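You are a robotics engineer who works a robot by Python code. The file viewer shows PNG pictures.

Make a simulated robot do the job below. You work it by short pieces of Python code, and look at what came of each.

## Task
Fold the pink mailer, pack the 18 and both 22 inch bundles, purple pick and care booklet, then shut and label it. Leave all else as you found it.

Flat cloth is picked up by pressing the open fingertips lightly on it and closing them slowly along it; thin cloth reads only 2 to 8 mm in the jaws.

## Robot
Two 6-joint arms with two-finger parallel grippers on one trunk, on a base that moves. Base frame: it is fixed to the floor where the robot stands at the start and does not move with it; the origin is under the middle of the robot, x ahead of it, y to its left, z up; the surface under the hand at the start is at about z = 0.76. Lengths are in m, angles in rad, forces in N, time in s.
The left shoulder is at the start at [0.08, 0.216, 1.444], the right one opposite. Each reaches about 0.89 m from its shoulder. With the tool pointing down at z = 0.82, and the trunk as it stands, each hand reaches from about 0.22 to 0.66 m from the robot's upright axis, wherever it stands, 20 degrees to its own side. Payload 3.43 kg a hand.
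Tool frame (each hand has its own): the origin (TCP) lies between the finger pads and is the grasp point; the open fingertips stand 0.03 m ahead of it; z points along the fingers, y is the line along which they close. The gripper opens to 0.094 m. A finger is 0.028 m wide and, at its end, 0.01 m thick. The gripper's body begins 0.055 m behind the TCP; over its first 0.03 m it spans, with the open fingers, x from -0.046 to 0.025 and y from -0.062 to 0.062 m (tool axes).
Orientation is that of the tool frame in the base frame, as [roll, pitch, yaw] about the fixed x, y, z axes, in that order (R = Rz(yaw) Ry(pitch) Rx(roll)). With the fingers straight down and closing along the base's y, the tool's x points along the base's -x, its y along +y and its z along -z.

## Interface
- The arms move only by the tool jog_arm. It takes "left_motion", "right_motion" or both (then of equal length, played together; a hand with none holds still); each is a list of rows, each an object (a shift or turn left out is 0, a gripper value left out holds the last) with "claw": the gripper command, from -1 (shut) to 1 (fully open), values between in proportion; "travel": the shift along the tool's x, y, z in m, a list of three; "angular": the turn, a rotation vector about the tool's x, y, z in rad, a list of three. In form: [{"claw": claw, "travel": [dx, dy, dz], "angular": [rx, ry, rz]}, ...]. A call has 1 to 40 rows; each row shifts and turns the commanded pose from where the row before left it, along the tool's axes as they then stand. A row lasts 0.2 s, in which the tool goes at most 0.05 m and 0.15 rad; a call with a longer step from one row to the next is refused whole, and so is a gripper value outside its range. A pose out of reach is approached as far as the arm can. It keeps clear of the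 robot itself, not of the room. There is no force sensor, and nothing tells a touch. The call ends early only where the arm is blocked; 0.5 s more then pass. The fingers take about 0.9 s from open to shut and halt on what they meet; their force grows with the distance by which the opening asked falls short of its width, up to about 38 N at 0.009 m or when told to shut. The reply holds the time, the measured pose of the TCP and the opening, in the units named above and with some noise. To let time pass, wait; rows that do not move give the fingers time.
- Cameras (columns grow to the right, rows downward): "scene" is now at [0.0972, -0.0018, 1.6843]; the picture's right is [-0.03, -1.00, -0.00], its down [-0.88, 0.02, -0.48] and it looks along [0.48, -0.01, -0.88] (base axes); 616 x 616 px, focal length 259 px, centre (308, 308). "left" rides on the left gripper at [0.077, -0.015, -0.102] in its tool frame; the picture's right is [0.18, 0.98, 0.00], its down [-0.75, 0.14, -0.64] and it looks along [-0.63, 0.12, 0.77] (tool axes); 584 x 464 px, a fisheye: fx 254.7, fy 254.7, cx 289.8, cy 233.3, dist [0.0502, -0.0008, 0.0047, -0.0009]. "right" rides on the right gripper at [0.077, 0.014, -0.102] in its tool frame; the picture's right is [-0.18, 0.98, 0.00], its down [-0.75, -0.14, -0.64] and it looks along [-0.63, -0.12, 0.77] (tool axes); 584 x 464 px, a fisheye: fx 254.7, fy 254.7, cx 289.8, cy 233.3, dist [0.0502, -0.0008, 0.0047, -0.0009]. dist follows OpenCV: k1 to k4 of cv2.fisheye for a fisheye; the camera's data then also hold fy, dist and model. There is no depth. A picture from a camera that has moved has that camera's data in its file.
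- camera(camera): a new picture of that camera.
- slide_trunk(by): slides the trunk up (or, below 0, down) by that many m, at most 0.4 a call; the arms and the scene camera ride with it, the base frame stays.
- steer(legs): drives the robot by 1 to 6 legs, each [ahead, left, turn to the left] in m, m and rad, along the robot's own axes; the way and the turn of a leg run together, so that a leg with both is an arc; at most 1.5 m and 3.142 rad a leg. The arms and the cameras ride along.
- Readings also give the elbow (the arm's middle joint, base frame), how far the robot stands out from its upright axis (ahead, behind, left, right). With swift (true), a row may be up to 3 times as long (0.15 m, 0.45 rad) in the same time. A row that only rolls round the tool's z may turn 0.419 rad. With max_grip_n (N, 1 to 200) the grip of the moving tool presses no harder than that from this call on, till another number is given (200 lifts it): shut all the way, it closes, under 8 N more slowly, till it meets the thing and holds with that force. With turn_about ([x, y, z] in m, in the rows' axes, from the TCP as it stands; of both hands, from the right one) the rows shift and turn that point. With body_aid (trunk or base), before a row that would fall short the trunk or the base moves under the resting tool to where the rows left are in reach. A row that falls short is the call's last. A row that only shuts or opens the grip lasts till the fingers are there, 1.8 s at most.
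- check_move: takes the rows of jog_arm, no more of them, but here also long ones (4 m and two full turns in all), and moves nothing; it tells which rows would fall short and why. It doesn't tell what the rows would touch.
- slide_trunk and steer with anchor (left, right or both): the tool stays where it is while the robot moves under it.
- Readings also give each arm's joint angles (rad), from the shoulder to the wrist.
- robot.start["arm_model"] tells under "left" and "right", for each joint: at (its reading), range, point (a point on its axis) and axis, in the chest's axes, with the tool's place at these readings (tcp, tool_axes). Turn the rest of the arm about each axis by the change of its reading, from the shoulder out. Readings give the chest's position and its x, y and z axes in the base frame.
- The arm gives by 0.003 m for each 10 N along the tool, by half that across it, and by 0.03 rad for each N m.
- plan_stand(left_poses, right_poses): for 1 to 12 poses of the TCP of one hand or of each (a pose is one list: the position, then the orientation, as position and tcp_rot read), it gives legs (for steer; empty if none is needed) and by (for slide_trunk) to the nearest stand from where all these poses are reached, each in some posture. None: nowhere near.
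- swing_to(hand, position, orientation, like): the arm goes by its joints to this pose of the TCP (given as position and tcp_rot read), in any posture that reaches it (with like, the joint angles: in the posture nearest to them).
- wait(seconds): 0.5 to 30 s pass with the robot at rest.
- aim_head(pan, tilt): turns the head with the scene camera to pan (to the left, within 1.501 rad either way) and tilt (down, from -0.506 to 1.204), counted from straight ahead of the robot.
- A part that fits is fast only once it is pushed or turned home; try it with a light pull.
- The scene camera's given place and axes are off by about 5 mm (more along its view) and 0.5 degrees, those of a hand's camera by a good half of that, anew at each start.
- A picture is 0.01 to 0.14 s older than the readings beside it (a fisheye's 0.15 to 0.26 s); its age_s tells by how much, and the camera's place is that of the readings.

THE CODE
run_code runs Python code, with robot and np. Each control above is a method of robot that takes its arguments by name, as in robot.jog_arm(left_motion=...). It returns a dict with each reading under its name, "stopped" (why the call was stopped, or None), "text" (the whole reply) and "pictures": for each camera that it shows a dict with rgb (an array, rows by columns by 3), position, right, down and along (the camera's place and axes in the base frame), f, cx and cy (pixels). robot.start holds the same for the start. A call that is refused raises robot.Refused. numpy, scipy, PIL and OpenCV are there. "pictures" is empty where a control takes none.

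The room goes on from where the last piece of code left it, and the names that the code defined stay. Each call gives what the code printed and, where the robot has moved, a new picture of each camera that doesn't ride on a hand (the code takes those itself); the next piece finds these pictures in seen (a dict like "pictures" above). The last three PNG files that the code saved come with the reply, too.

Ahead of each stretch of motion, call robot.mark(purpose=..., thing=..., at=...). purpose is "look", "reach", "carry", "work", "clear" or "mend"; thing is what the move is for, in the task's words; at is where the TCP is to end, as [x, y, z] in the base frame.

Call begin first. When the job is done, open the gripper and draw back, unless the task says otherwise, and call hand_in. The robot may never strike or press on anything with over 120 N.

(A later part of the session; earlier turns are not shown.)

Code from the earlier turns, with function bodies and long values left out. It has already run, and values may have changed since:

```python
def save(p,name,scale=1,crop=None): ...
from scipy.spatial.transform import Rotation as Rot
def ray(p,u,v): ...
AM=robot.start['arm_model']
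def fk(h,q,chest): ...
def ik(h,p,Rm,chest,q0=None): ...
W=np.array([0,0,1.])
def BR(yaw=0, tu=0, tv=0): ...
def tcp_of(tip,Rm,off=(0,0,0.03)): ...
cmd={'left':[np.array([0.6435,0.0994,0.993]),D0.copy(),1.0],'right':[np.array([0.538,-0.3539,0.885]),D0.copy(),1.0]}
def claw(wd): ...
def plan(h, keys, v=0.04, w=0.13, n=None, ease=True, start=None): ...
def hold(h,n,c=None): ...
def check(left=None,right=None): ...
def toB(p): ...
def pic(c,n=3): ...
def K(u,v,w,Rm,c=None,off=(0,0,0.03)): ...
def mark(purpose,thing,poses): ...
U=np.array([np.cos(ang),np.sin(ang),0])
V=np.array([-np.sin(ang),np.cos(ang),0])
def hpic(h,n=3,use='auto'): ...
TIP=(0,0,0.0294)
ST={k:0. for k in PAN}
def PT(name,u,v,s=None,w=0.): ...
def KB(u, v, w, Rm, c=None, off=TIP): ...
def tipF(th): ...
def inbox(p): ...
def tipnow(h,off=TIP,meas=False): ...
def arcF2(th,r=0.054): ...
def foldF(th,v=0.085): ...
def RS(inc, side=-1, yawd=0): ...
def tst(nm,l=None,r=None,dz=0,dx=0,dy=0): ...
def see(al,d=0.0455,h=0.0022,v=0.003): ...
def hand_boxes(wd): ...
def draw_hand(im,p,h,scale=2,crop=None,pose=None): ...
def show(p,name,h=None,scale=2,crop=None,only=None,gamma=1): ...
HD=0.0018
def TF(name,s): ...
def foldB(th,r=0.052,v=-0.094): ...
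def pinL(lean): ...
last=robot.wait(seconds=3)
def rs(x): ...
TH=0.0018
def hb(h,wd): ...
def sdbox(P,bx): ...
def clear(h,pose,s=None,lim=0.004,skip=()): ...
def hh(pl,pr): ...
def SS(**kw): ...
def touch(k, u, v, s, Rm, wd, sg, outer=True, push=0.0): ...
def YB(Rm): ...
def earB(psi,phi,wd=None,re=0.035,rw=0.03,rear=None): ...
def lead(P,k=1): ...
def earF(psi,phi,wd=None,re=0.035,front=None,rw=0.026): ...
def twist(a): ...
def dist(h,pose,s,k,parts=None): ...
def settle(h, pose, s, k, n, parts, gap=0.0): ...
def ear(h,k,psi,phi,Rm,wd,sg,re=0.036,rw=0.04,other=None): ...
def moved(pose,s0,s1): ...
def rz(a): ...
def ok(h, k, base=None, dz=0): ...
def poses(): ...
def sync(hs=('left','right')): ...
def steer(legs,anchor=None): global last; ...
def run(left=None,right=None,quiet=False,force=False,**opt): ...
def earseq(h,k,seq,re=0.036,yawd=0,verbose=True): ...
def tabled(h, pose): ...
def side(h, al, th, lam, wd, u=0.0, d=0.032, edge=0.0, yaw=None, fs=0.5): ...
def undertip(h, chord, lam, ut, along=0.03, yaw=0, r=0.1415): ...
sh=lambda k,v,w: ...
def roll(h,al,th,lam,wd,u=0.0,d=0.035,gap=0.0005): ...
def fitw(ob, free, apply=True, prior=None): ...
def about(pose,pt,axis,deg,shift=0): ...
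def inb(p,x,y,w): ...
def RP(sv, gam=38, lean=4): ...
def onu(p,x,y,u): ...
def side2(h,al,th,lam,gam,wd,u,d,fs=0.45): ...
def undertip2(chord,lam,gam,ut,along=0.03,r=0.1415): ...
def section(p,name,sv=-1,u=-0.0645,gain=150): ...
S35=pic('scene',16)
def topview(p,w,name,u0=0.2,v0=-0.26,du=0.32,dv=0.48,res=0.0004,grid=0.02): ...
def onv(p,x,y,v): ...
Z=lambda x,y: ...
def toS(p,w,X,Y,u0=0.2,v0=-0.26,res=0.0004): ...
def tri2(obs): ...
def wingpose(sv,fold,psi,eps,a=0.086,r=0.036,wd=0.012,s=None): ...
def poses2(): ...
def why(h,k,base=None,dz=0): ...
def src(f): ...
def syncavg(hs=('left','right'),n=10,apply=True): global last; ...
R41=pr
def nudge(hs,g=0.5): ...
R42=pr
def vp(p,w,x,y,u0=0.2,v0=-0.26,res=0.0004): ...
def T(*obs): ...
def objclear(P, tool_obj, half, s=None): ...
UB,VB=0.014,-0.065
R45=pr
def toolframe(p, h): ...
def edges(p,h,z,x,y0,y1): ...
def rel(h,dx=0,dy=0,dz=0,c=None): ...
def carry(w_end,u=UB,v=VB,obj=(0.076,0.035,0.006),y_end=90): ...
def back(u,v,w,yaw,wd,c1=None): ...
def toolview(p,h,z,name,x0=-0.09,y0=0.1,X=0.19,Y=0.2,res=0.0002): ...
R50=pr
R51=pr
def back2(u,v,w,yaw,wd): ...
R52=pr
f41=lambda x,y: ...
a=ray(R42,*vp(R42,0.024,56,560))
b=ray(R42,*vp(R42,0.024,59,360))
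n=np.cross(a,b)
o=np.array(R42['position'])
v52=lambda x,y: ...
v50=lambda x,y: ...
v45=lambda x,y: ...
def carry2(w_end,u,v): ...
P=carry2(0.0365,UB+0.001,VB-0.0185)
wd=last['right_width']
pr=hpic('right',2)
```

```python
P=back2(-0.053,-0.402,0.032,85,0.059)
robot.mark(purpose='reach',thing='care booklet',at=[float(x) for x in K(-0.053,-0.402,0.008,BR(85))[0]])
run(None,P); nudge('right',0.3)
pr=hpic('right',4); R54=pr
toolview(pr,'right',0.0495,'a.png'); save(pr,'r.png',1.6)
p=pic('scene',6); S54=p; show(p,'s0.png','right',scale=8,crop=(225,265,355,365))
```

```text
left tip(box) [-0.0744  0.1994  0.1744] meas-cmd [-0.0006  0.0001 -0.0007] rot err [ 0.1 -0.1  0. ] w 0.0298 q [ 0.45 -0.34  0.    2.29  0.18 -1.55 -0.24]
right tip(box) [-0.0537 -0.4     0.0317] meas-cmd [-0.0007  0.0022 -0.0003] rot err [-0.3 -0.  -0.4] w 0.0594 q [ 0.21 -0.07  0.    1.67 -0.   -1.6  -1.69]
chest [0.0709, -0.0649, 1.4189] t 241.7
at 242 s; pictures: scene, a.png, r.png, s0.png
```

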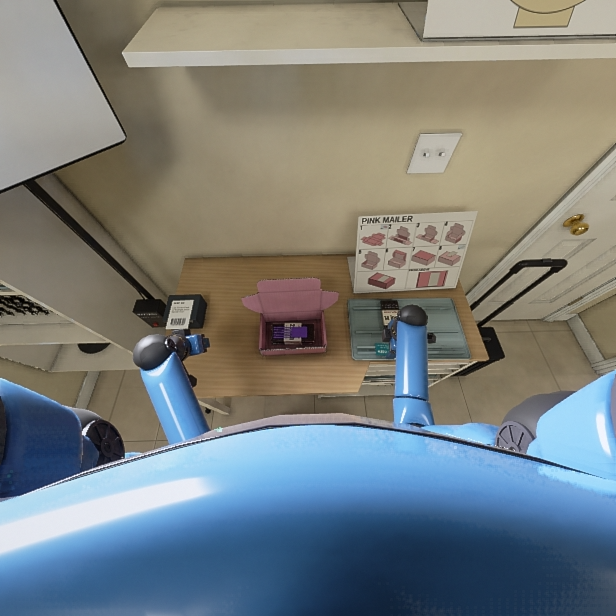

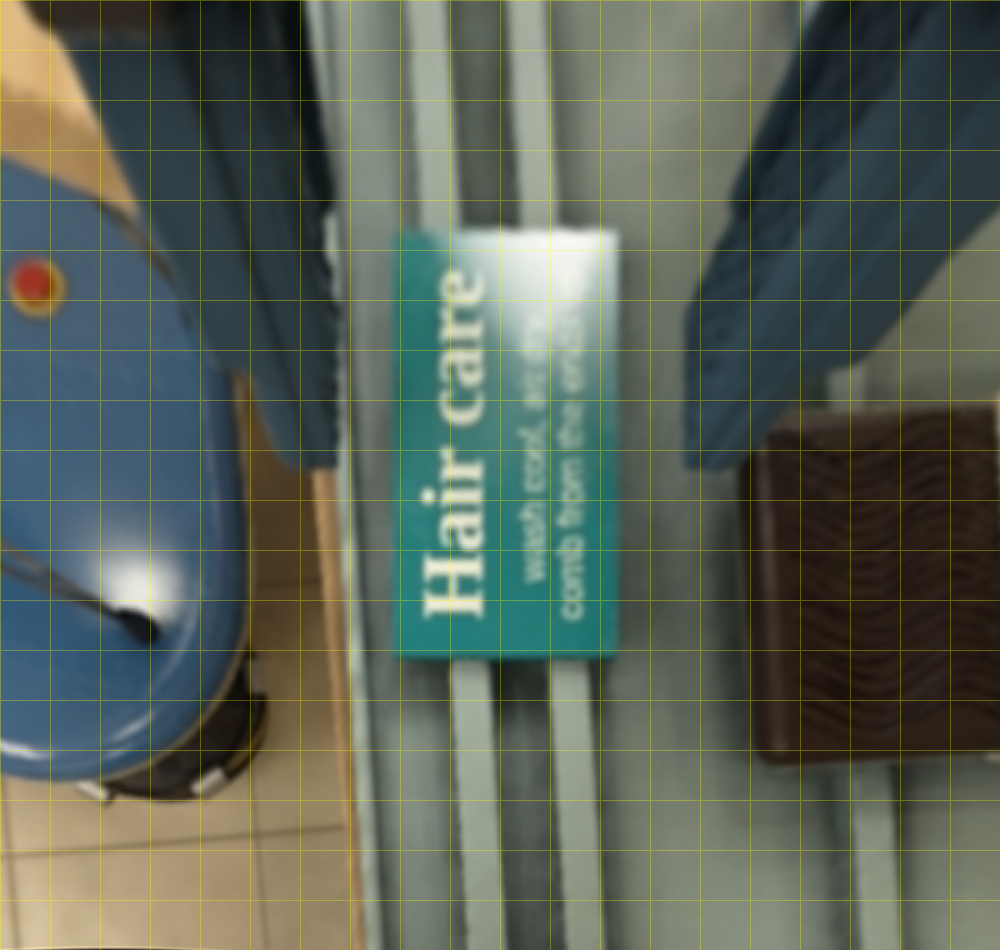

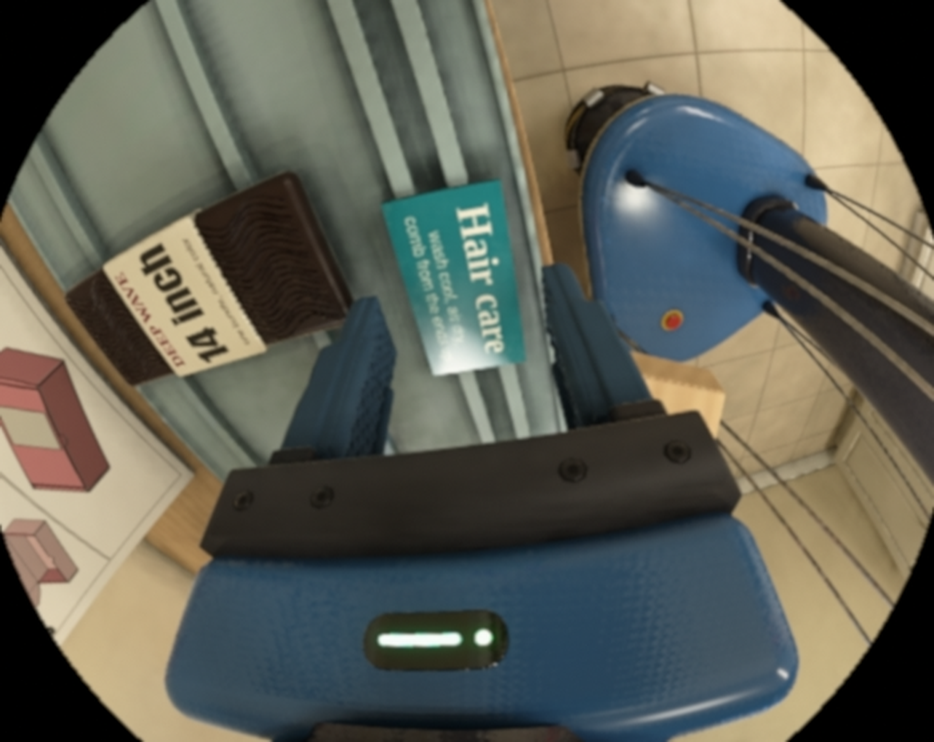

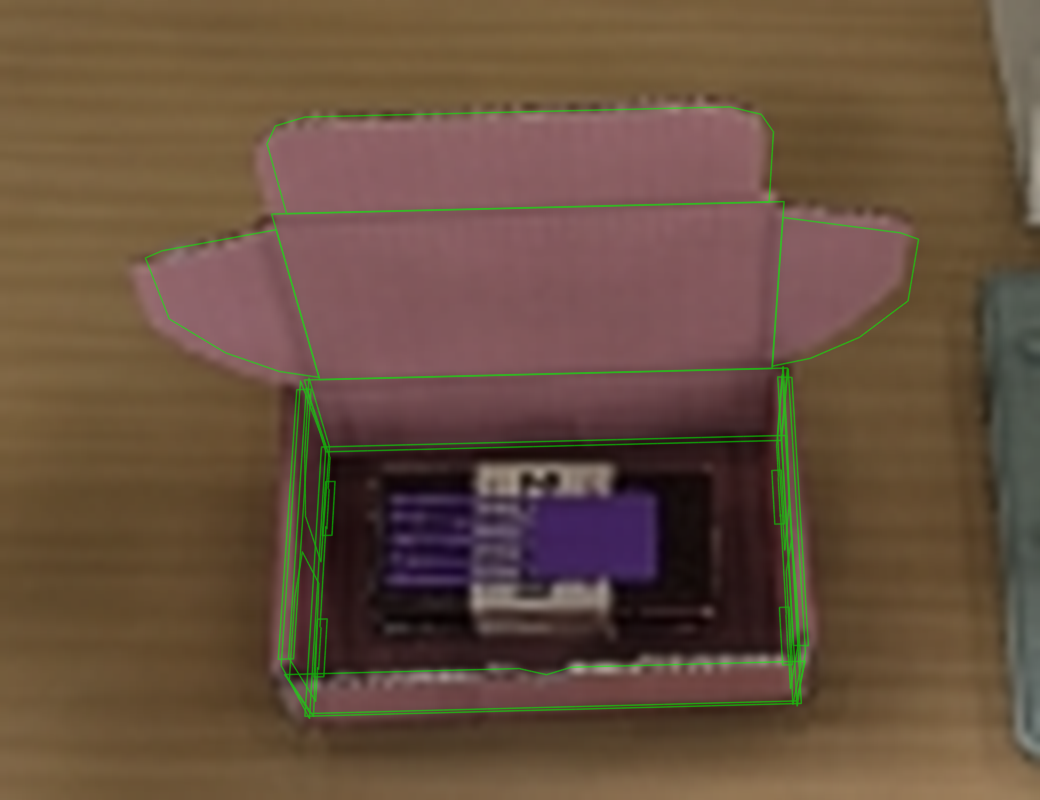

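```python
run(None,plan('right',[rel('right',-0.0015,-0.0013,0.012),rel('right',-0.0015,-0.0013,0.0243)],n=4),quiet=True,max_grip_n=12)
run(None,hold('right',1,-1),max_grip_n=12)
wd=last['right_width']; pr=hpic('right',2); save(pr,'a.png',1.4); assert 0.038<wd<0.05, wd
P=carry2(0.0405,UB+0.001,VB+0.001); mark('carry','care booklet',P)
run(None,P[:3],max_grip_n=12)
pr=hpic('right',2); save(pr,'r.png',1.4)
```

```text
left tip(box) [-0.0743  0.2     0.1746] meas-cmd [-0.0005  0.0007 -0.0005] rot err [ 0.1 -0.1  0. ] w 0.0298 q [ 0.45 -0.34  0.    2.29  0.18 -1.55 -0.24]
right tip(box) [-0.0536 -0.399   0.0097] meas-cmd [-0.0016  0.0009  0.0021] rot err [0.1 0.4 0.1] w 0.0445 q [ 0.21 -0.05  0.    1.58 -0.   -1.54 -1.69]
chest [0.071, -0.0655, 1.4181] t 244.6
14 [138, 119, 81, 46, 28, 33, 34, 32, 35, 27, 22, 23, 23, 23]
left tip(box) [-0.0738  0.1994  0.1751] meas-cmd [0. 0. 0.] rot err [ 0.1 -0.1  0. ] w 0.0298 q [ 0.45 -0.34  0.    2.29  0.18 -1.55 -0.24]
right tip(box) [-0.0393 -0.3415  0.0724] meas-cmd [ 0.0005  0.0002 -0.0007] rot err [-0.2 -0.1 -0. ] w 0.0445 q [ 0.03 -0.05  0.    1.78 -0.   -1.73 -1.59]
chest [0.072, -0.0667, 1.418] t 245.8
at 246 s; pictures: scene, a.png, r.png
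```

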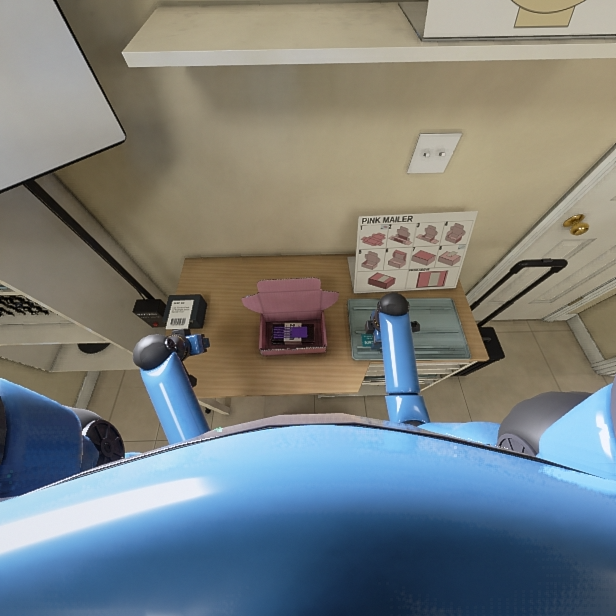

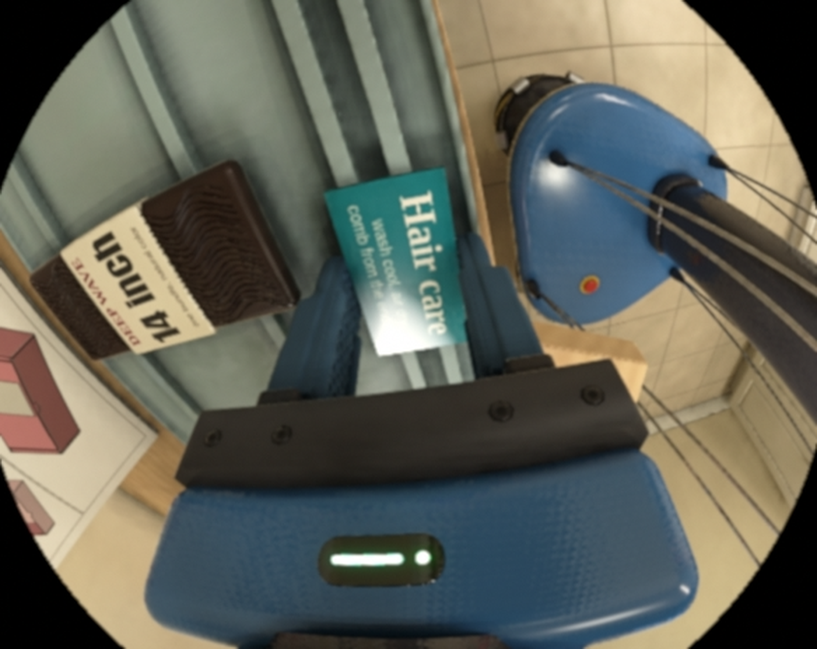

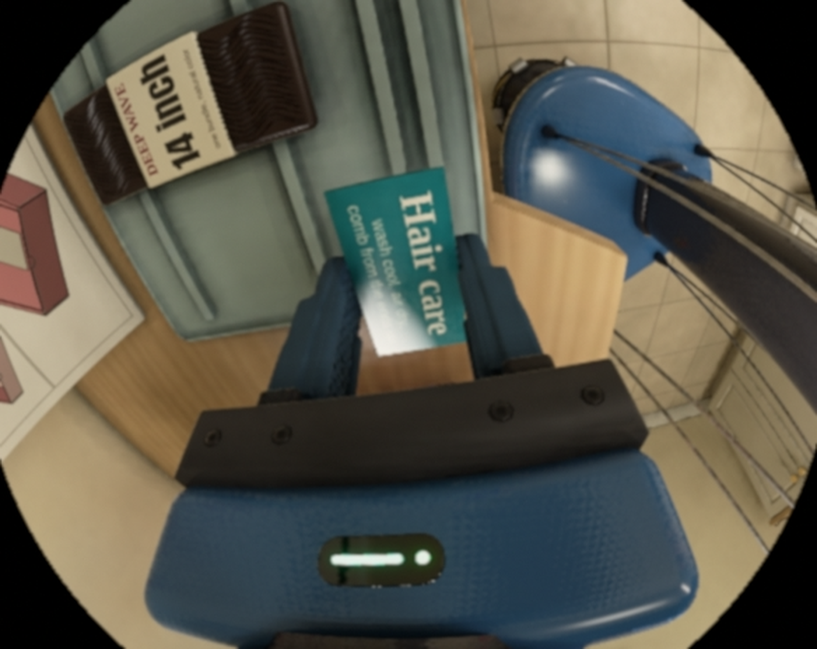

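```python
run(None,P[3:],max_grip_n=12)
wd=last['right_width']; assert 0.038<wd<0.05, wd
robot.mark(purpose='clear',thing='care booklet',at=[float(x) for x in K(UB,VB-0.03,0.09,BR(90))[0]])
run(None,hold('right',1,claw(0.06)),quiet=True)
pr=hpic('right',3); R55=pr; show(pr,'r.png',scale=2)
pl=hpic('left',4); L55=pl; show(pl,'l.png',scale=2)
```

```text
left tip(box) [-0.0739  0.1997  0.1749] meas-cmd [-0.0002  0.0004 -0.0002] rot err [ 0.1 -0.1  0. ] w 0.0298 q [ 0.45 -0.34  0.    2.29  0.18 -1.55 -0.24]
right tip(box) [ 0.0157 -0.0631  0.0406] meas-cmd [0.0006 0.0008 0.0001] rot err [ 0.1 -0.   0.2] w 0.0445 q [-0.6   0.35  0.    1.17  0.   -1.52 -0.98]
chest [0.0717, -0.0663, 1.418] t 248.5
at 249 s; pictures: scene, r.png, l.png
```

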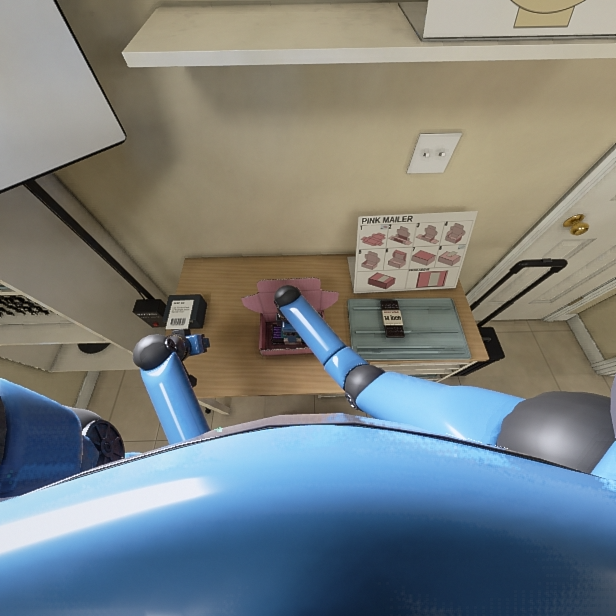

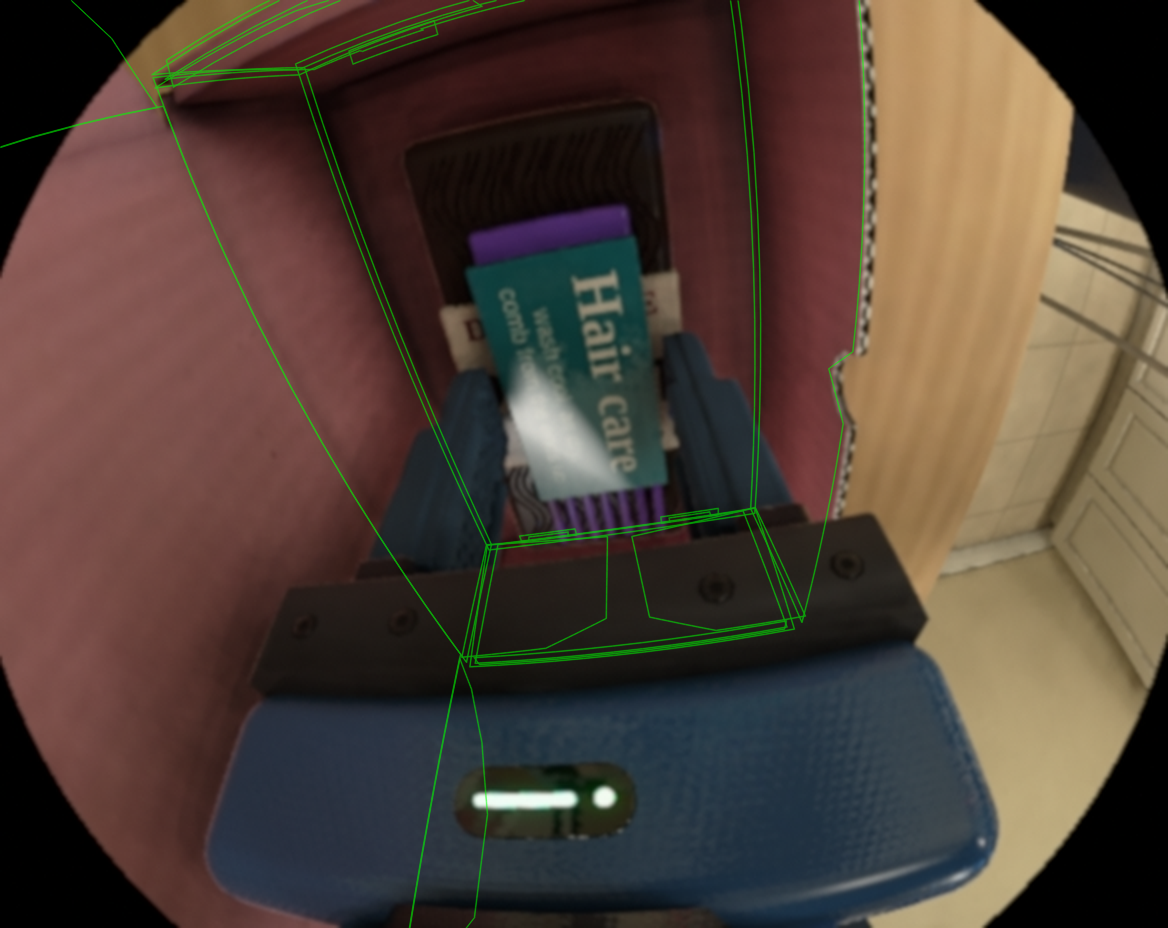

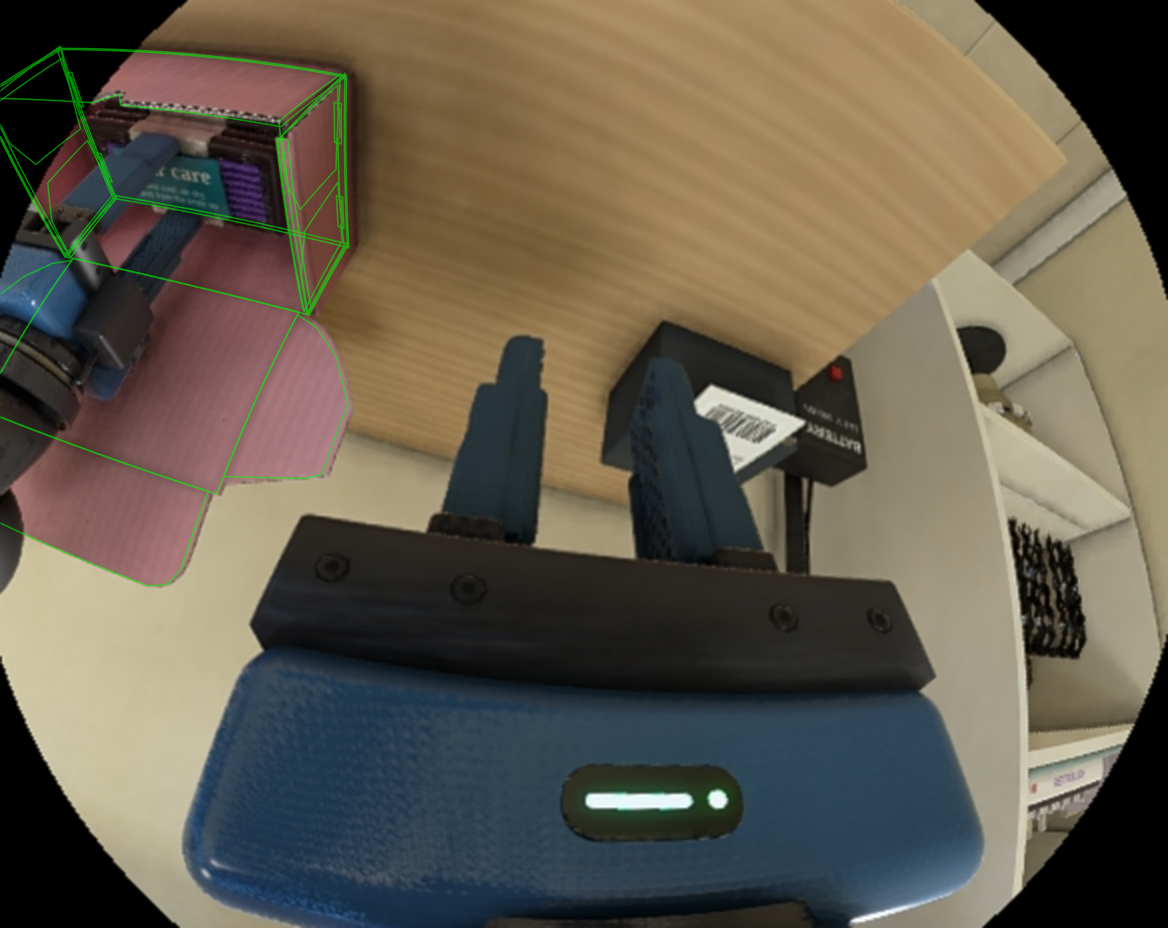

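```python
print(TH,HD); print([np.round(toB(PT('lid',u,0)),4) for u in (0.135,0.265)],np.round(toB(PT('front',-0.135,0.05)),4),np.round(toB(PT('sR',0,-0.184)),4),np.round(toB(PT('iR',0,-0.19)),4),np.round(toB(PT('iL',0,0.19)),4))
print('lamp corner',T((S35,(133,85)),(S54,(126,140))))
def SA(A,psi=96,tau=0,**k):
    s=dict(ST); s.update(lid=180-A-s['back'],wL=psi,wR=psi,tuck=tau,**k); return s
def wp(sv,A,psi,eps=14,a=0.076,r=0.034,wd=0.006): return wingpose(sv,180-A-ST['back'],psi,eps,a,r,wd)
for A,psi,a in ((93,0,0.125),(93,0,0.076),(85,45,0.076),(72,96,0.076),(55,96,0.076),(39,96,0.076),(39,96,0.125)):
    for h,sv in (('left',1),('right',-1)):
        k=wp(sv,A,psi,a=a,r=0.034+(a-0.076)*0.25)
        print(A,psi,a,h,ok(h,k),clear(h,k,SA(A,psi),0.008,skip=('wL','wR')),tabled(h,k))
def tuckpose(A,tau,r=0.03,ov=0.014,wd=0.006,beta=0,s=None):
    s=s or SA(A,91,tau); Rt,tt=TF('tuck',s); b=np.radians(beta)
    z=Rt@np.array([np.sin(b),np.cos(b),0]); x=Rt@np.array([-np.cos(b),np.sin(b),0]); Rm=np.stack([x,np.cross(z,x),z],1)
    Pt=Rt@np.array([0.265+r,-0.097+ov,-TH/2])+tt
    return (tcp_of(Pt,Rm,TIP),Rm,claw(wd))
for A,tau in ((39,0),(39,50),(37,98),(27,100),(22,97),(20,95)):
    k=tuckpose(A,tau); s=SA(A,91,tau)
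    print(A,tau,ok('right',k),clear('right',k,s,0.008,skip=('tuck',)),tabled('right',k),np.round(toB(PT('tuck',0.327,0,s,-TH)),4))
```

```text
0.0018 0.0018
[array([ 0.0852, -0.068 ,  0.0662]), array([ 0.0917, -0.068 ,  0.196 ])] [-0.0555 -0.018   0.0661] [ 0.016  -0.1768  0.0663] [ 0.016  -0.1753  0.066 ] [0.016  0.0405 0.0653]
lamp corner [0.2366 0.2641 0.5879]
93 0 0.125 left . {} (188.3, 'tip+')
93 0 0.125 right . {} (188.3, 'tip-')
93 0 0.076 left . {} (139.4, 'tip+')
93 0 0.076 right . {} (139.4, 'tip-')
85 45 0.076 left . {} (136.0, 'tip-')
85 45 0.076 right . {} (136.0, 'tip+')
72 96 0.076 left . {'tuck:bump': 5.7} (121.6, 'tip+')
72 96 0.076 right . {'tuck:bump': 5.8} (121.6, 'tip-')
55 96 0.076 left . {'tuck:bump': 5.7} (99.1, 'tip+')
55 96 0.076 right . {'tuck:bump': 5.8} (99.1, 'tip-')
39 96 0.076 left . {'tuck:bump': 5.7, 'oL:tip+': 6.5, 'sL:tip+': 7.2, 'iL:tip+': 6.4} (45.7, 'cam')
39 96 0.076 right . {'tuck:bump': 5.8, 'oR:tip-': 6.3, 'sR:tip-': 6.8, 'iR:tip-': 5.8} (45.6, 'cam')
39 96 0.125 left . {} (67.1, 'cam')
39 96 0.125 right . {} (67.0, 'cam')
39 0 . {} (62.8, 'cam') [-0.0622 -0.068   0.1869]
39 50 x {} (67.6, 'body') [-0.0749 -0.068   0.1361]
37 98 x {'wR:tip+': -1.4, 'wR:fin+': 2.5} (50.9, 'bump') [-0.0468 -0.068   0.0901]
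27 100 x {'wR:tip+': -2.1, 'wR:fin+': 2.5} (31.4, 'bump') [-0.0469 -0.068   0.0658]
22 97 x {'eFR:tip+': 6.4, 'eFR:fin+': 2.4, 'eFR:fin-': 7.5, 'wR:tip+': -1.1, 'wR:fin+': 2.5, 'oR:tip+': 6.8, 'oR:fin+': -0.9, 'oR:fin-': 4.3, 'sR:tip+': 1.5, 'sR:fin+': -0.7, 'sR:tip-': 5.4, 'sR:fin-': 4.3, 'iR:tip+': 2.1, 'iR:fin+': -1.5, 'iR:tip-': 4.8, 'iR:fin-': 3.5} (21.4, 'bump') [-0.0495 -0.068   0.0549]
20 95 x {'front:tip-': 4.5, 'front:fin-': 3.5, 'eFR:tip+': 4.7, 'eFR:fin+': -1.6, 'eFR:tip-': 6.4, 'eFR:fin-': 3.3, 'wR:tip+': -0.4, 'wR:fin+': 2.5, 'oR:tip+': 6.7, 'oR:fin+': -4.4, 'oR:tip-': 6.8, 'oR:fin-': 0.3, 'sR:tip+': 1.0, 'sR:fin+': -3.7, 'sR:tip-': 1.5, 'sR:fin-': 0.3, 'iR:tip+': 2.0, 'iR:fin+': -2.0, 'iR:tip-': 2.1, 'iR:fin-': 0.1} (17.2, 'bump') [-0.0512 -0.068   0.0507]
at 249 s; pictures: scene
```

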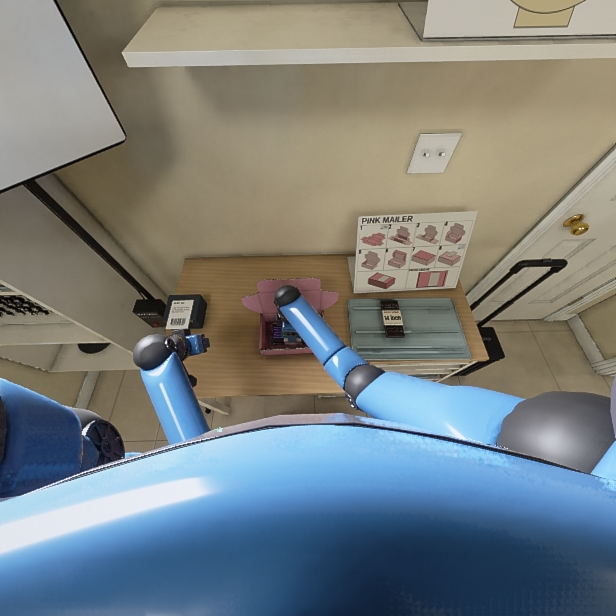

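```python
def qs(h,P,q0=None,dz=0):
    Cx=np.array(last['chest axes']).T; ch=np.array(last['chest position'])+[0,0,dz]; q=np.array(last[h+'_joint angles']) if q0 is None else q0; out=[]
    for k in P:
        q,e=ik(h,Cx.T@(k[0]-ch),Cx.T@k[1],np.zeros(3),q); out.append((q,e))
    return out
def arm_pts(h,q):
    Cx=np.array(last['chest axes']).T; ch=np.array(last['chest position'])
    return [toB(Cx@x+ch) for x in fk(h,q,np.zeros(3))[2]]
seq=[(93,0),(90,24),(86,48),(80,72),(73,94),(65,96),(56,96),(47,96),(39,96)]
for h,sv in (('left',1),('right',-1)):
    P=[wp(sv,A,psi,eps=16) for A,psi in seq]
    q0=np.array(last[h+'_joint angles']); 
    if h=='left': q0[6]=1.5
    for (A,psi),(q,e) in zip(seq,qs(h,P,q0)): a=arm_pts(h,q); print(h,A,psi,np.round(q,2),round(e,4),'elbow',np.round(a[3],2),'wrist',np.round(a[5],2))
```

```text
left 93 0 [ 0.37  0.75  0.    0.03  1.16 -1.14  3.  ] 0.2427 elbow [-0.12  0.2   0.42] wrist [0.07 0.27 0.17]
left 90 24 [ 0.22  0.59  0.    0.03  1.87 -0.75  3.  ] 0.2633 elbow [-0.15  0.15  0.38] wrist [0.   0.19 0.1 ]
left 86 48 [-0.2   0.99  0.    0.03  2.86  1.28  2.75] 0.1839 elbow [-0.06  0.04  0.49] wrist [ 0.19 -0.01  0.29]
left 80 72 [-0.21  0.97  0.    0.03  2.86  1.23  3.  ] 0.2038 elbow [-0.06  0.03  0.48] wrist [ 0.18 -0.02  0.28]
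left 73 94 [-0.18  0.94  0.    0.03  2.86  1.15  3.  ] 0.2473 elbow [-0.07  0.04  0.47] wrist [ 0.17 -0.    0.27]
left 65 96 [-0.18  0.89  0.    0.03  2.86  0.97  3.  ] 0.2692 elbow [-0.08  0.05  0.46] wrist [0.15 0.01 0.24]
left 56 96 [ 0.04  0.29  0.    0.03  2.86 -1.24  3.  ] 0.2123 elbow [-0.24  0.11  0.32] wrist [-0.17  0.11  0.01]
left 47 96 [ 0.04  0.26  0.    0.03  2.86 -1.32  3.  ] 0.1839 elbow [-0.25  0.11  0.32] wrist [-0.19  0.11  0.  ]
left 39 96 [ 0.05  0.24  0.    0.03  2.86 -1.38  3.  ] 0.1583 elbow [-0.25  0.11  0.31] wrist [-0.2   0.11 -0.  ]
right 93 0 [-0.13  0.37  0.    1.43  0.29 -1.8  -1.37] 0.0 elbow [-0.21 -0.31  0.33] wrist [ 0.1  -0.27  0.37]
right 90 24 [-0.17  0.22  0.    1.65  0.23 -1.7  -0.94] 0.0 elbow [-0.26 -0.31  0.31] wrist [ 0.05 -0.26  0.37]
right 86 48 [-0.25  0.09  0.    1.8   0.11 -1.57 -0.47] 0.0 elbow [-0.31 -0.31  0.3 ] wrist [-0.01 -0.24  0.36]
right 80 72 [-0.39 -0.02  0.    1.87 -0.08 -1.41  0.06] 0.0 elbow [-0.35 -0.32  0.29] wrist [-0.06 -0.2   0.35]
right 73 94 [-0.54 -0.07  0.    1.86 -0.31 -1.3   0.62] 0.0 elbow [-0.37 -0.33  0.29] wrist [-0.1  -0.16  0.33]
right 65 96 [-0.61 -0.15  0.    1.85 -0.45 -1.14  0.79] 0.0 elbow [-0.39 -0.34  0.29] wrist [-0.13 -0.16  0.3 ]
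right 56 96 [-0.68 -0.22  0.    1.8  -0.66 -0.96  1.  ] 0.0 elbow [-0.41 -0.36  0.3 ] wrist [-0.16 -0.16  0.26]
right 47 96 [-0.74 -0.26  0.    1.7  -0.94 -0.83  1.3 ] 0.0 elbow [-0.42 -0.37  0.3 ] wrist [-0.19 -0.16  0.22]
right 39 96 [-0.8  -0.26  0.    1.57 -1.26 -0.79  1.63] 0.0 elbow [-0.42 -0.37  0.3 ] wrist [-0.21 -0.16  0.18]
at 249 s; pictures: none, as the robot has not moved
```

```python
h,sv='left',1
P=[wp(sv,A,psi,eps=16) for A,psi in seq]
for g in ([0.13,0.37,0,1.43,-0.29,-1.8,1.37],[0.13,0.37,0,1.43,-0.29,-1.8,-1.77]):
  for (A,psi),(q,e) in zip(seq,qs(h,P,np.array(g))): a=arm_pts(h,q); print(h,A,psi,np.round(q,2),round(e,4),'elbow',np.round(a[3],2),'wrist',np.round(a[5],2))
print(np.round(np.stack([U,V,W])@P[0][1],2), np.round(toB(P[0][0]),3))
print(AM['left']); print(last['left_joint angles'], qs('left',[cmd['left']]))
```

```text
left 93 0 [ 0.07  0.36  0.    1.44  0.29 -1.86 -1.56] 0.0 elbow [-0.22  0.11  0.33] wrist [0.1  0.13 0.37]
left 90 24 [ 0.06  0.2   0.    1.67  0.27 -1.76 -1.14] 0.0 elbow [-0.27  0.11  0.31] wrist [0.05 0.12 0.37]
left 86 48 [ 0.    0.05  0.    1.84  0.19 -1.61 -0.71] 0.0 elbow [-0.32  0.1   0.3 ] wrist [-0.01  0.1   0.36]
left 80 72 [-0.11 -0.09  0.    1.94  0.04 -1.41 -0.21] 0.0 elbow [-0.37  0.1   0.29] wrist [-0.06  0.06  0.35]
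left 73 94 [-0.25 -0.18  0.    1.96 -0.17 -1.23  0.34] 0.0 elbow [-0.4   0.11  0.29] wrist [-0.1   0.03  0.33]
left 65 96 [-0.3  -0.27  0.    1.96 -0.26 -1.02  0.47] 0.0 elbow [-0.43  0.12  0.3 ] wrist [-0.13  0.02  0.3 ]
left 56 96 [-0.34 -0.35  0.    1.9  -0.43 -0.76  0.65] 0.0 elbow [-0.46  0.13  0.3 ] wrist [-0.16  0.02  0.26]
left 47 96 [-0.39 -0.4   0.    1.8  -0.75 -0.55  0.99] 0.0 elbow [-0.47  0.14  0.31] wrist [-0.19  0.02  0.22]
left 39 96 [-0.43 -0.4   0.    1.67 -1.27 -0.45  1.52] 0.0 elbow [-0.47  0.15  0.31] wrist [-0.21  0.02  0.18]
left 93 0 [ 0.07  0.36  0.    1.44  0.29 -1.86 -1.56] 0.0 elbow [-0.22  0.11  0.33] wrist [0.1  0.13 0.37]
left 90 24 [ 0.06  0.2   0.    1.67  0.27 -1.76 -1.14] 0.0 elbow [-0.27  0.11  0.31] wrist [0.05 0.12 0.37]
left 86 48 [ 0.    0.05  0.    1.84  0.19 -1.61 -0.71] 0.0 elbow [-0.32  0.1   0.3 ] wrist [-0.01  0.1   0.36]
left 80 72 [-0.11 -0.09  0.    1.94  0.04 -1.41 -0.21] 0.0 elbow [-0.37  0.1   0.29] wrist [-0.06  0.06  0.35]
left 73 94 [-0.25 -0.18  0.    1.96 -0.17 -1.23  0.34] 0.0 elbow [-0.4   0.11  0.29] wrist [-0.1   0.03  0.33]
left 65 96 [-0.3  -0.27  0.    1.96 -0.26 -1.02  0.47] 0.0 elbow [-0.43  0.12  0.3 ] wrist [-0.13  0.02  0.3 ]
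left 56 96 [-0.34 -0.35  0.    1.9  -0.43 -0.76  0.65] 0.0 elbow [-0.46  0.13  0.3 ] wrist [-0.16  0.02  0.26]
left 47 96 [-0.39 -0.4   0.    1.8  -0.75 -0.55  0.99] 0.0 elbow [-0.47  0.14  0.31] wrist [-0.19  0.02  0.22]
left 39 96 [-0.43 -0.4   0.    1.67 -1.27 -0.45  1.52] 0.0 elbow [-0.47  0.15  0.31] wrist [-0.21  0.02  0.18]
[[-0.01  1.   -0.05]
 [ 0.96  0.   -0.28]
 [-0.28 -0.05 -0.96]] [0.092 0.077 0.17 ]
{'at': [-0.20351, 0.67841, 0.0, 1.05104, 0.0, -1.72945, 0.20385], 'range': [[-1.8675, 1.8675], [-1.15192, 2.16421], [0.0, 0.0], [0.03491, 2.56563], [-2.86234, 2.86234], [-2.00713, 2.00713], [-3.00197, 3.00197]], 'point': [[0.0796, 0.2157, 0.1021], [0.0796, 0.2157, 0.0002], [0.1464, 0.2019, -0.0844], [0.3306, 0.1639, -0.2587], [0.4346, 0.1425, -0.2791], [0.6435, 0.0994, -0.245], [0.6435, 0.0994, -0.315]], 'axis': [[-0.0003, 0.0001, 1.0], [-0.202, -0.9794, 0.0], [0.0, 0.0, 0.0], [-0.202, -0.9794, 0.0], [-0.967, 0.1995, -0.1582], [-0.2021, -0.9794, 0.0], [-0.0002, 0.0001, 1.0]], 'slides': [False, False, False, False, False, False, False], 'tcp': [0.6435, 0.0994, -0.45], 'tool_axes': [[-1.0, -0.0003, -0.0002], [-0.0003, 1.0, -0.0001], [0.0002, -0.0001, -1.0]]}
[0.45, -0.335, 0.0, 2.288, 0.183, -1.552, -0.244] [(array([ 0.45406543, -0.33241922,  0.        ,  2.2894963 ,  0.18370421,
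       -1.55678913, -0.24587175]), np.float64(3.3369318541151076e-10))]
at 249 s; pictures: none, as the robot has not moved
```

```python
def along(k,d,c=None): return (k[0]+d*k[1][:,2],k[1],k[2] if c is None else c)
preL=along(wp(1,93,0,eps=16,wd=0.03),-0.052); preR=along(wp(-1,93,0,eps=16,wd=0.03),-0.052)
Rr=plan('right',[K(0.013,-0.068,0.085,BR(90),claw(0.06)),K(0.018,-0.16,0.16,BR(90,0,-6),claw(0.045)),(preR[0]-0.028*U+0.008*W,preR[1],claw(0.03)),preR],n=14)
L=plan('left',[(preL[0]-0.04*U+0.02*V+0.008*W,Rot.from_rotvec([0,0,0.25]).as_matrix()@preL[1],claw(0.03)),preL],n=14,w=0.14)
print([clear('right',q,ST,0.008) for q in Rr]); print([clear('left',q,ST,0.008) for q in L]); print(min(hh(a,b)[0] for a,b in zip(L,Rr)))
def steps(h,P):
    Q=[tuple(cmd[h])]+list(P); return round(max(np.linalg.norm(b[0]-a[0]) for a,b in zip(Q,Q[1:])),3),round(max(Rot.from_matrix(a[1].T@b[1]).magnitude() for a,b in zip(Q,Q[1:])),3)
print(steps('left',L),steps('right',Rr)); print(check(L,Rr))
```

```text
[{}, {}, {}, {}, {}, {}, {}, {}, {}, {}, {}, {}, {}, {}]
[{}, {}, {}, {}, {}, {}, {}, {}, {}, {}, {}, {}, {}, {}]
0.168
(np.float64(0.022), 0.14) (np.float64(0.023), 0.054)
left hand would fall short: row 11 (row 11: joint 5 at its end (1 is at the shoulder); short by 0.019 m and 0.14 rad; another posture of the arm reaches the last pose; with body_aid the robot looks for a place from which the rows are in reach)
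at 249 s; pictures: scene
```

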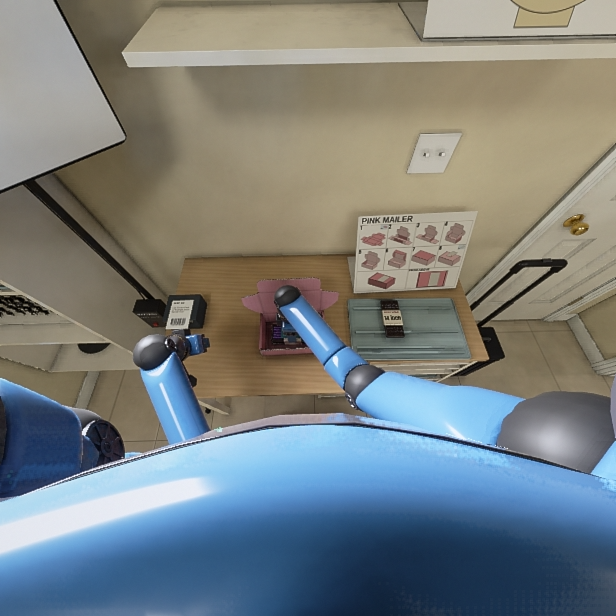

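```python
def tipof(k): return k[0]+0.0294*k[1][:,2]
def leanb(k,deg): return about(k,tipof(k),V,-deg)
preL=leanb(along(wp(1,93,0,eps=16,wd=0.03),-0.05),6); preR=leanb(along(wp(-1,93,0,eps=16,wd=0.03),-0.05),3)
Rr=plan('right',[K(0.013,-0.068,0.085,BR(90),claw(0.06)),K(0.018,-0.16,0.155,BR(90,-4,-6),claw(0.045)),leanb((preR[0]-0.028*U+0.005*W,preR[1],claw(0.03)),3),preR],n=14)
L=plan('left',[leanb((preL[0]-0.04*U+0.02*V+0.004*W,Rot.from_rotvec([0,0,0.25]).as_matrix()@preL[1],claw(0.03)),6),preL],n=14,w=0.14)
assert not any(clear('right',q,ST,0.008) for q in Rr) and not any(clear('left',q,ST,0.008) for q in L)
print(steps('left',L),steps('right',Rr),min(q[5] for q,e in qs('left',L)),min(q[5] for q,e in qs('right',Rr)))
mark('reach','side wings of the mailer lid',Rr)
run(L,Rr); nudge('left right',0.3)
pr=hpic('right',4); R56=pr; show(pr,'r.png',scale=2)
pl=hpic('left',4); L56=pl; show(pl,'l.png',scale=2)
p=pic('scene',6); S56=p; show(p,'s0.png','left right',scale=8,crop=(220,255,360,365))
```

```text
(np.float64(0.023), 0.142) (np.float64(0.023), 0.052) -1.9305439592875153 -1.9181141047344252
left tip(box) [0.0934 0.0829 0.1891] meas-cmd [ 0.0008  0.0004 -0.0004] rot err [-0.4  0.2  0.3] w 0.0298 q [ 0.11  0.33  0.    1.63  0.31 -1.93 -1.56]
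right tip(box) [ 0.0931 -0.2184  0.1889] meas-cmd [ 0.0005  0.0001 -0.0006] rot err [0.2 0.1 0.2] w 0.0316 q [-0.1   0.37  0.    1.58  0.3  -1.91 -1.37]
chest [0.0717, -0.0665, 1.418] t 252.3
at 252 s; pictures: scene, r.png, l.png, s0.png
```

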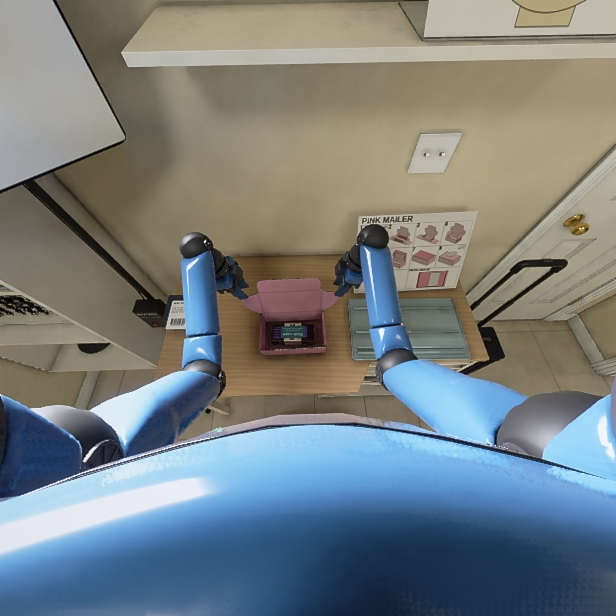

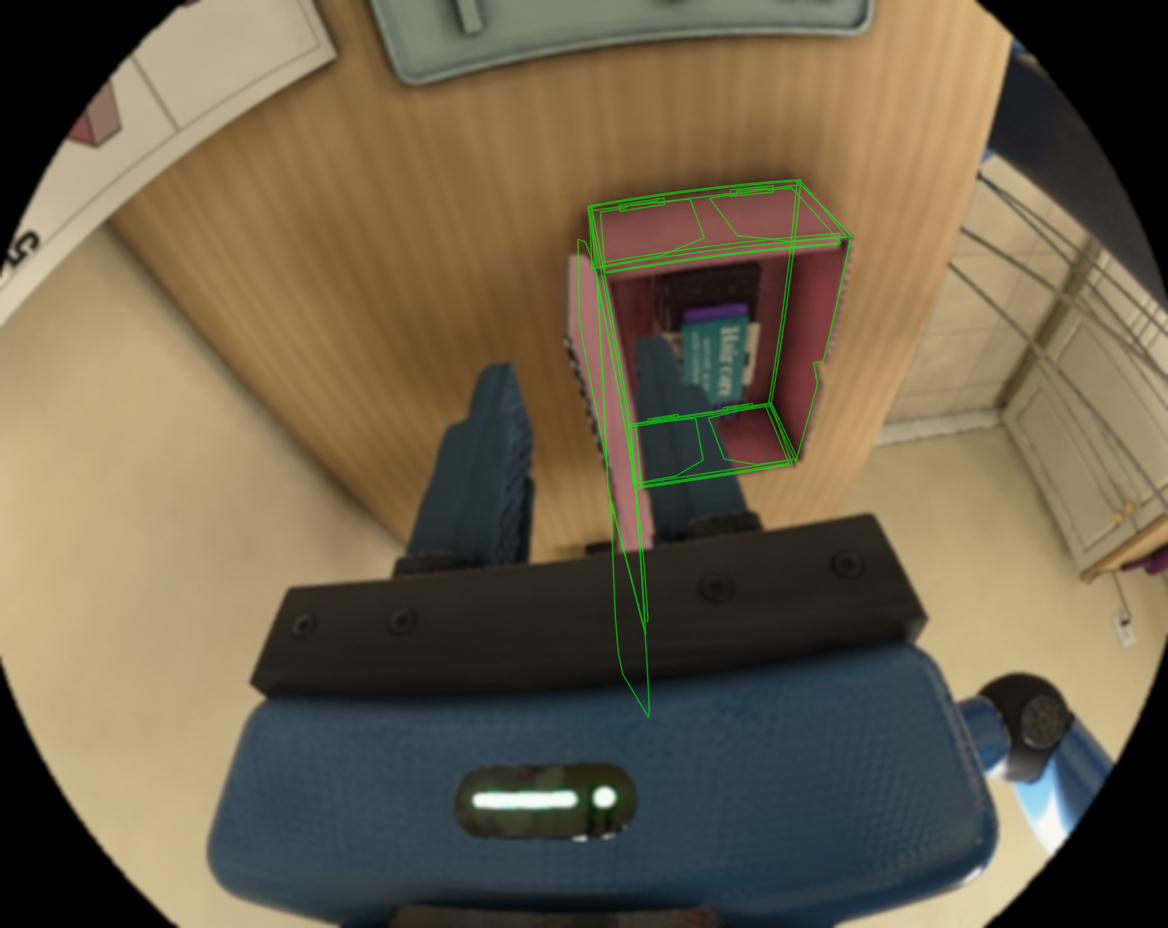

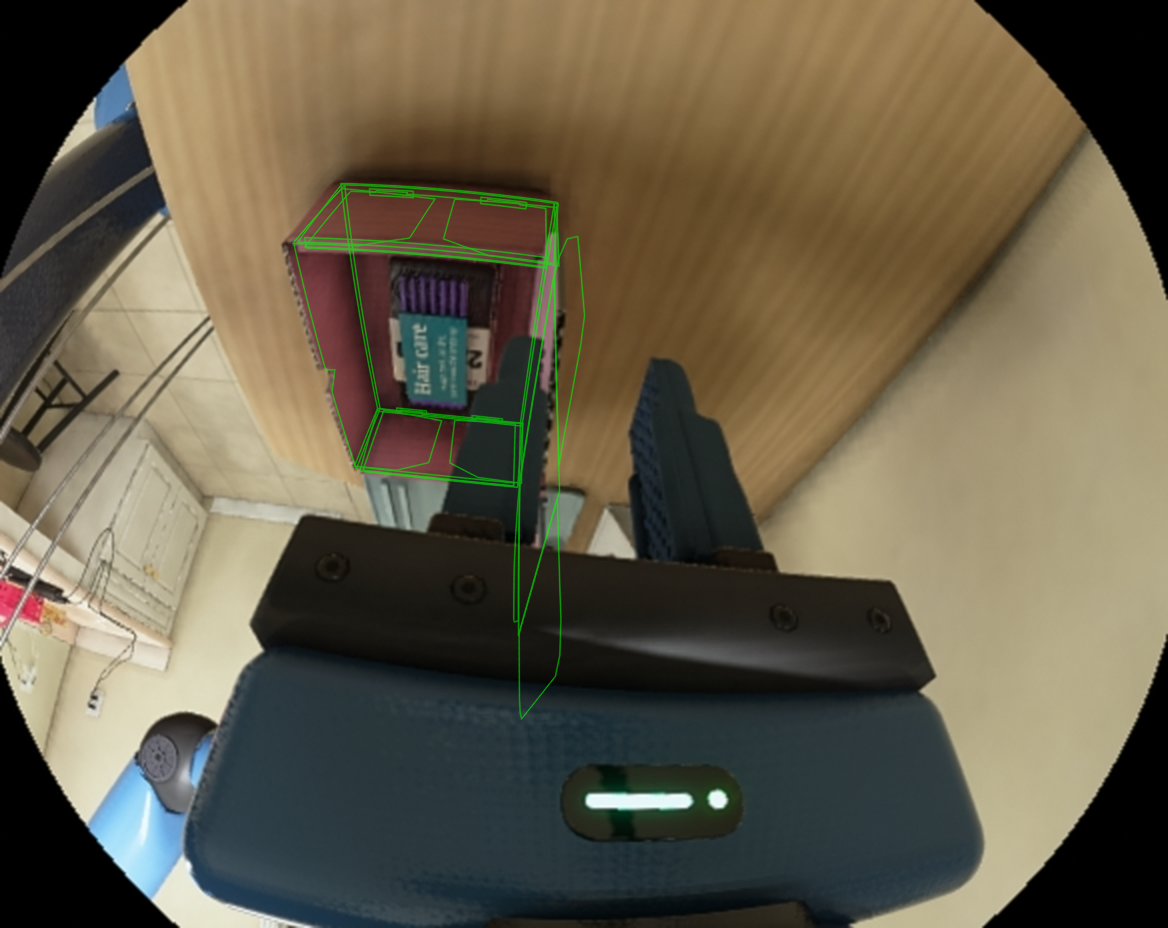

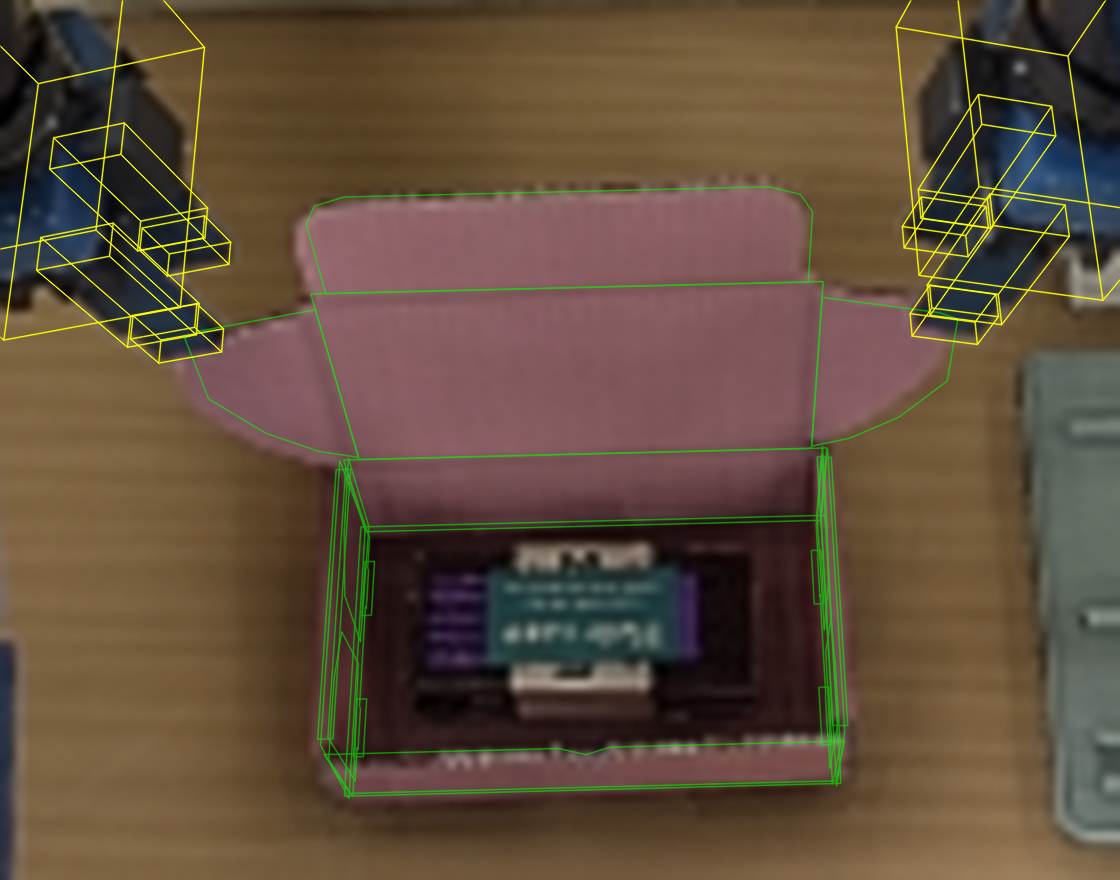

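```python
show(R56,'r.png',scale=6,crop=(270,80,440,290),gamma=0.7,only=['base','front','wR','sR','back'])
show(L56,'l.png',scale=6,crop=(130,80,300,290),gamma=0.7,only=['base','front','wL','sL','back'])
```

```text
at 252 s; pictures: r.png, l.png
```

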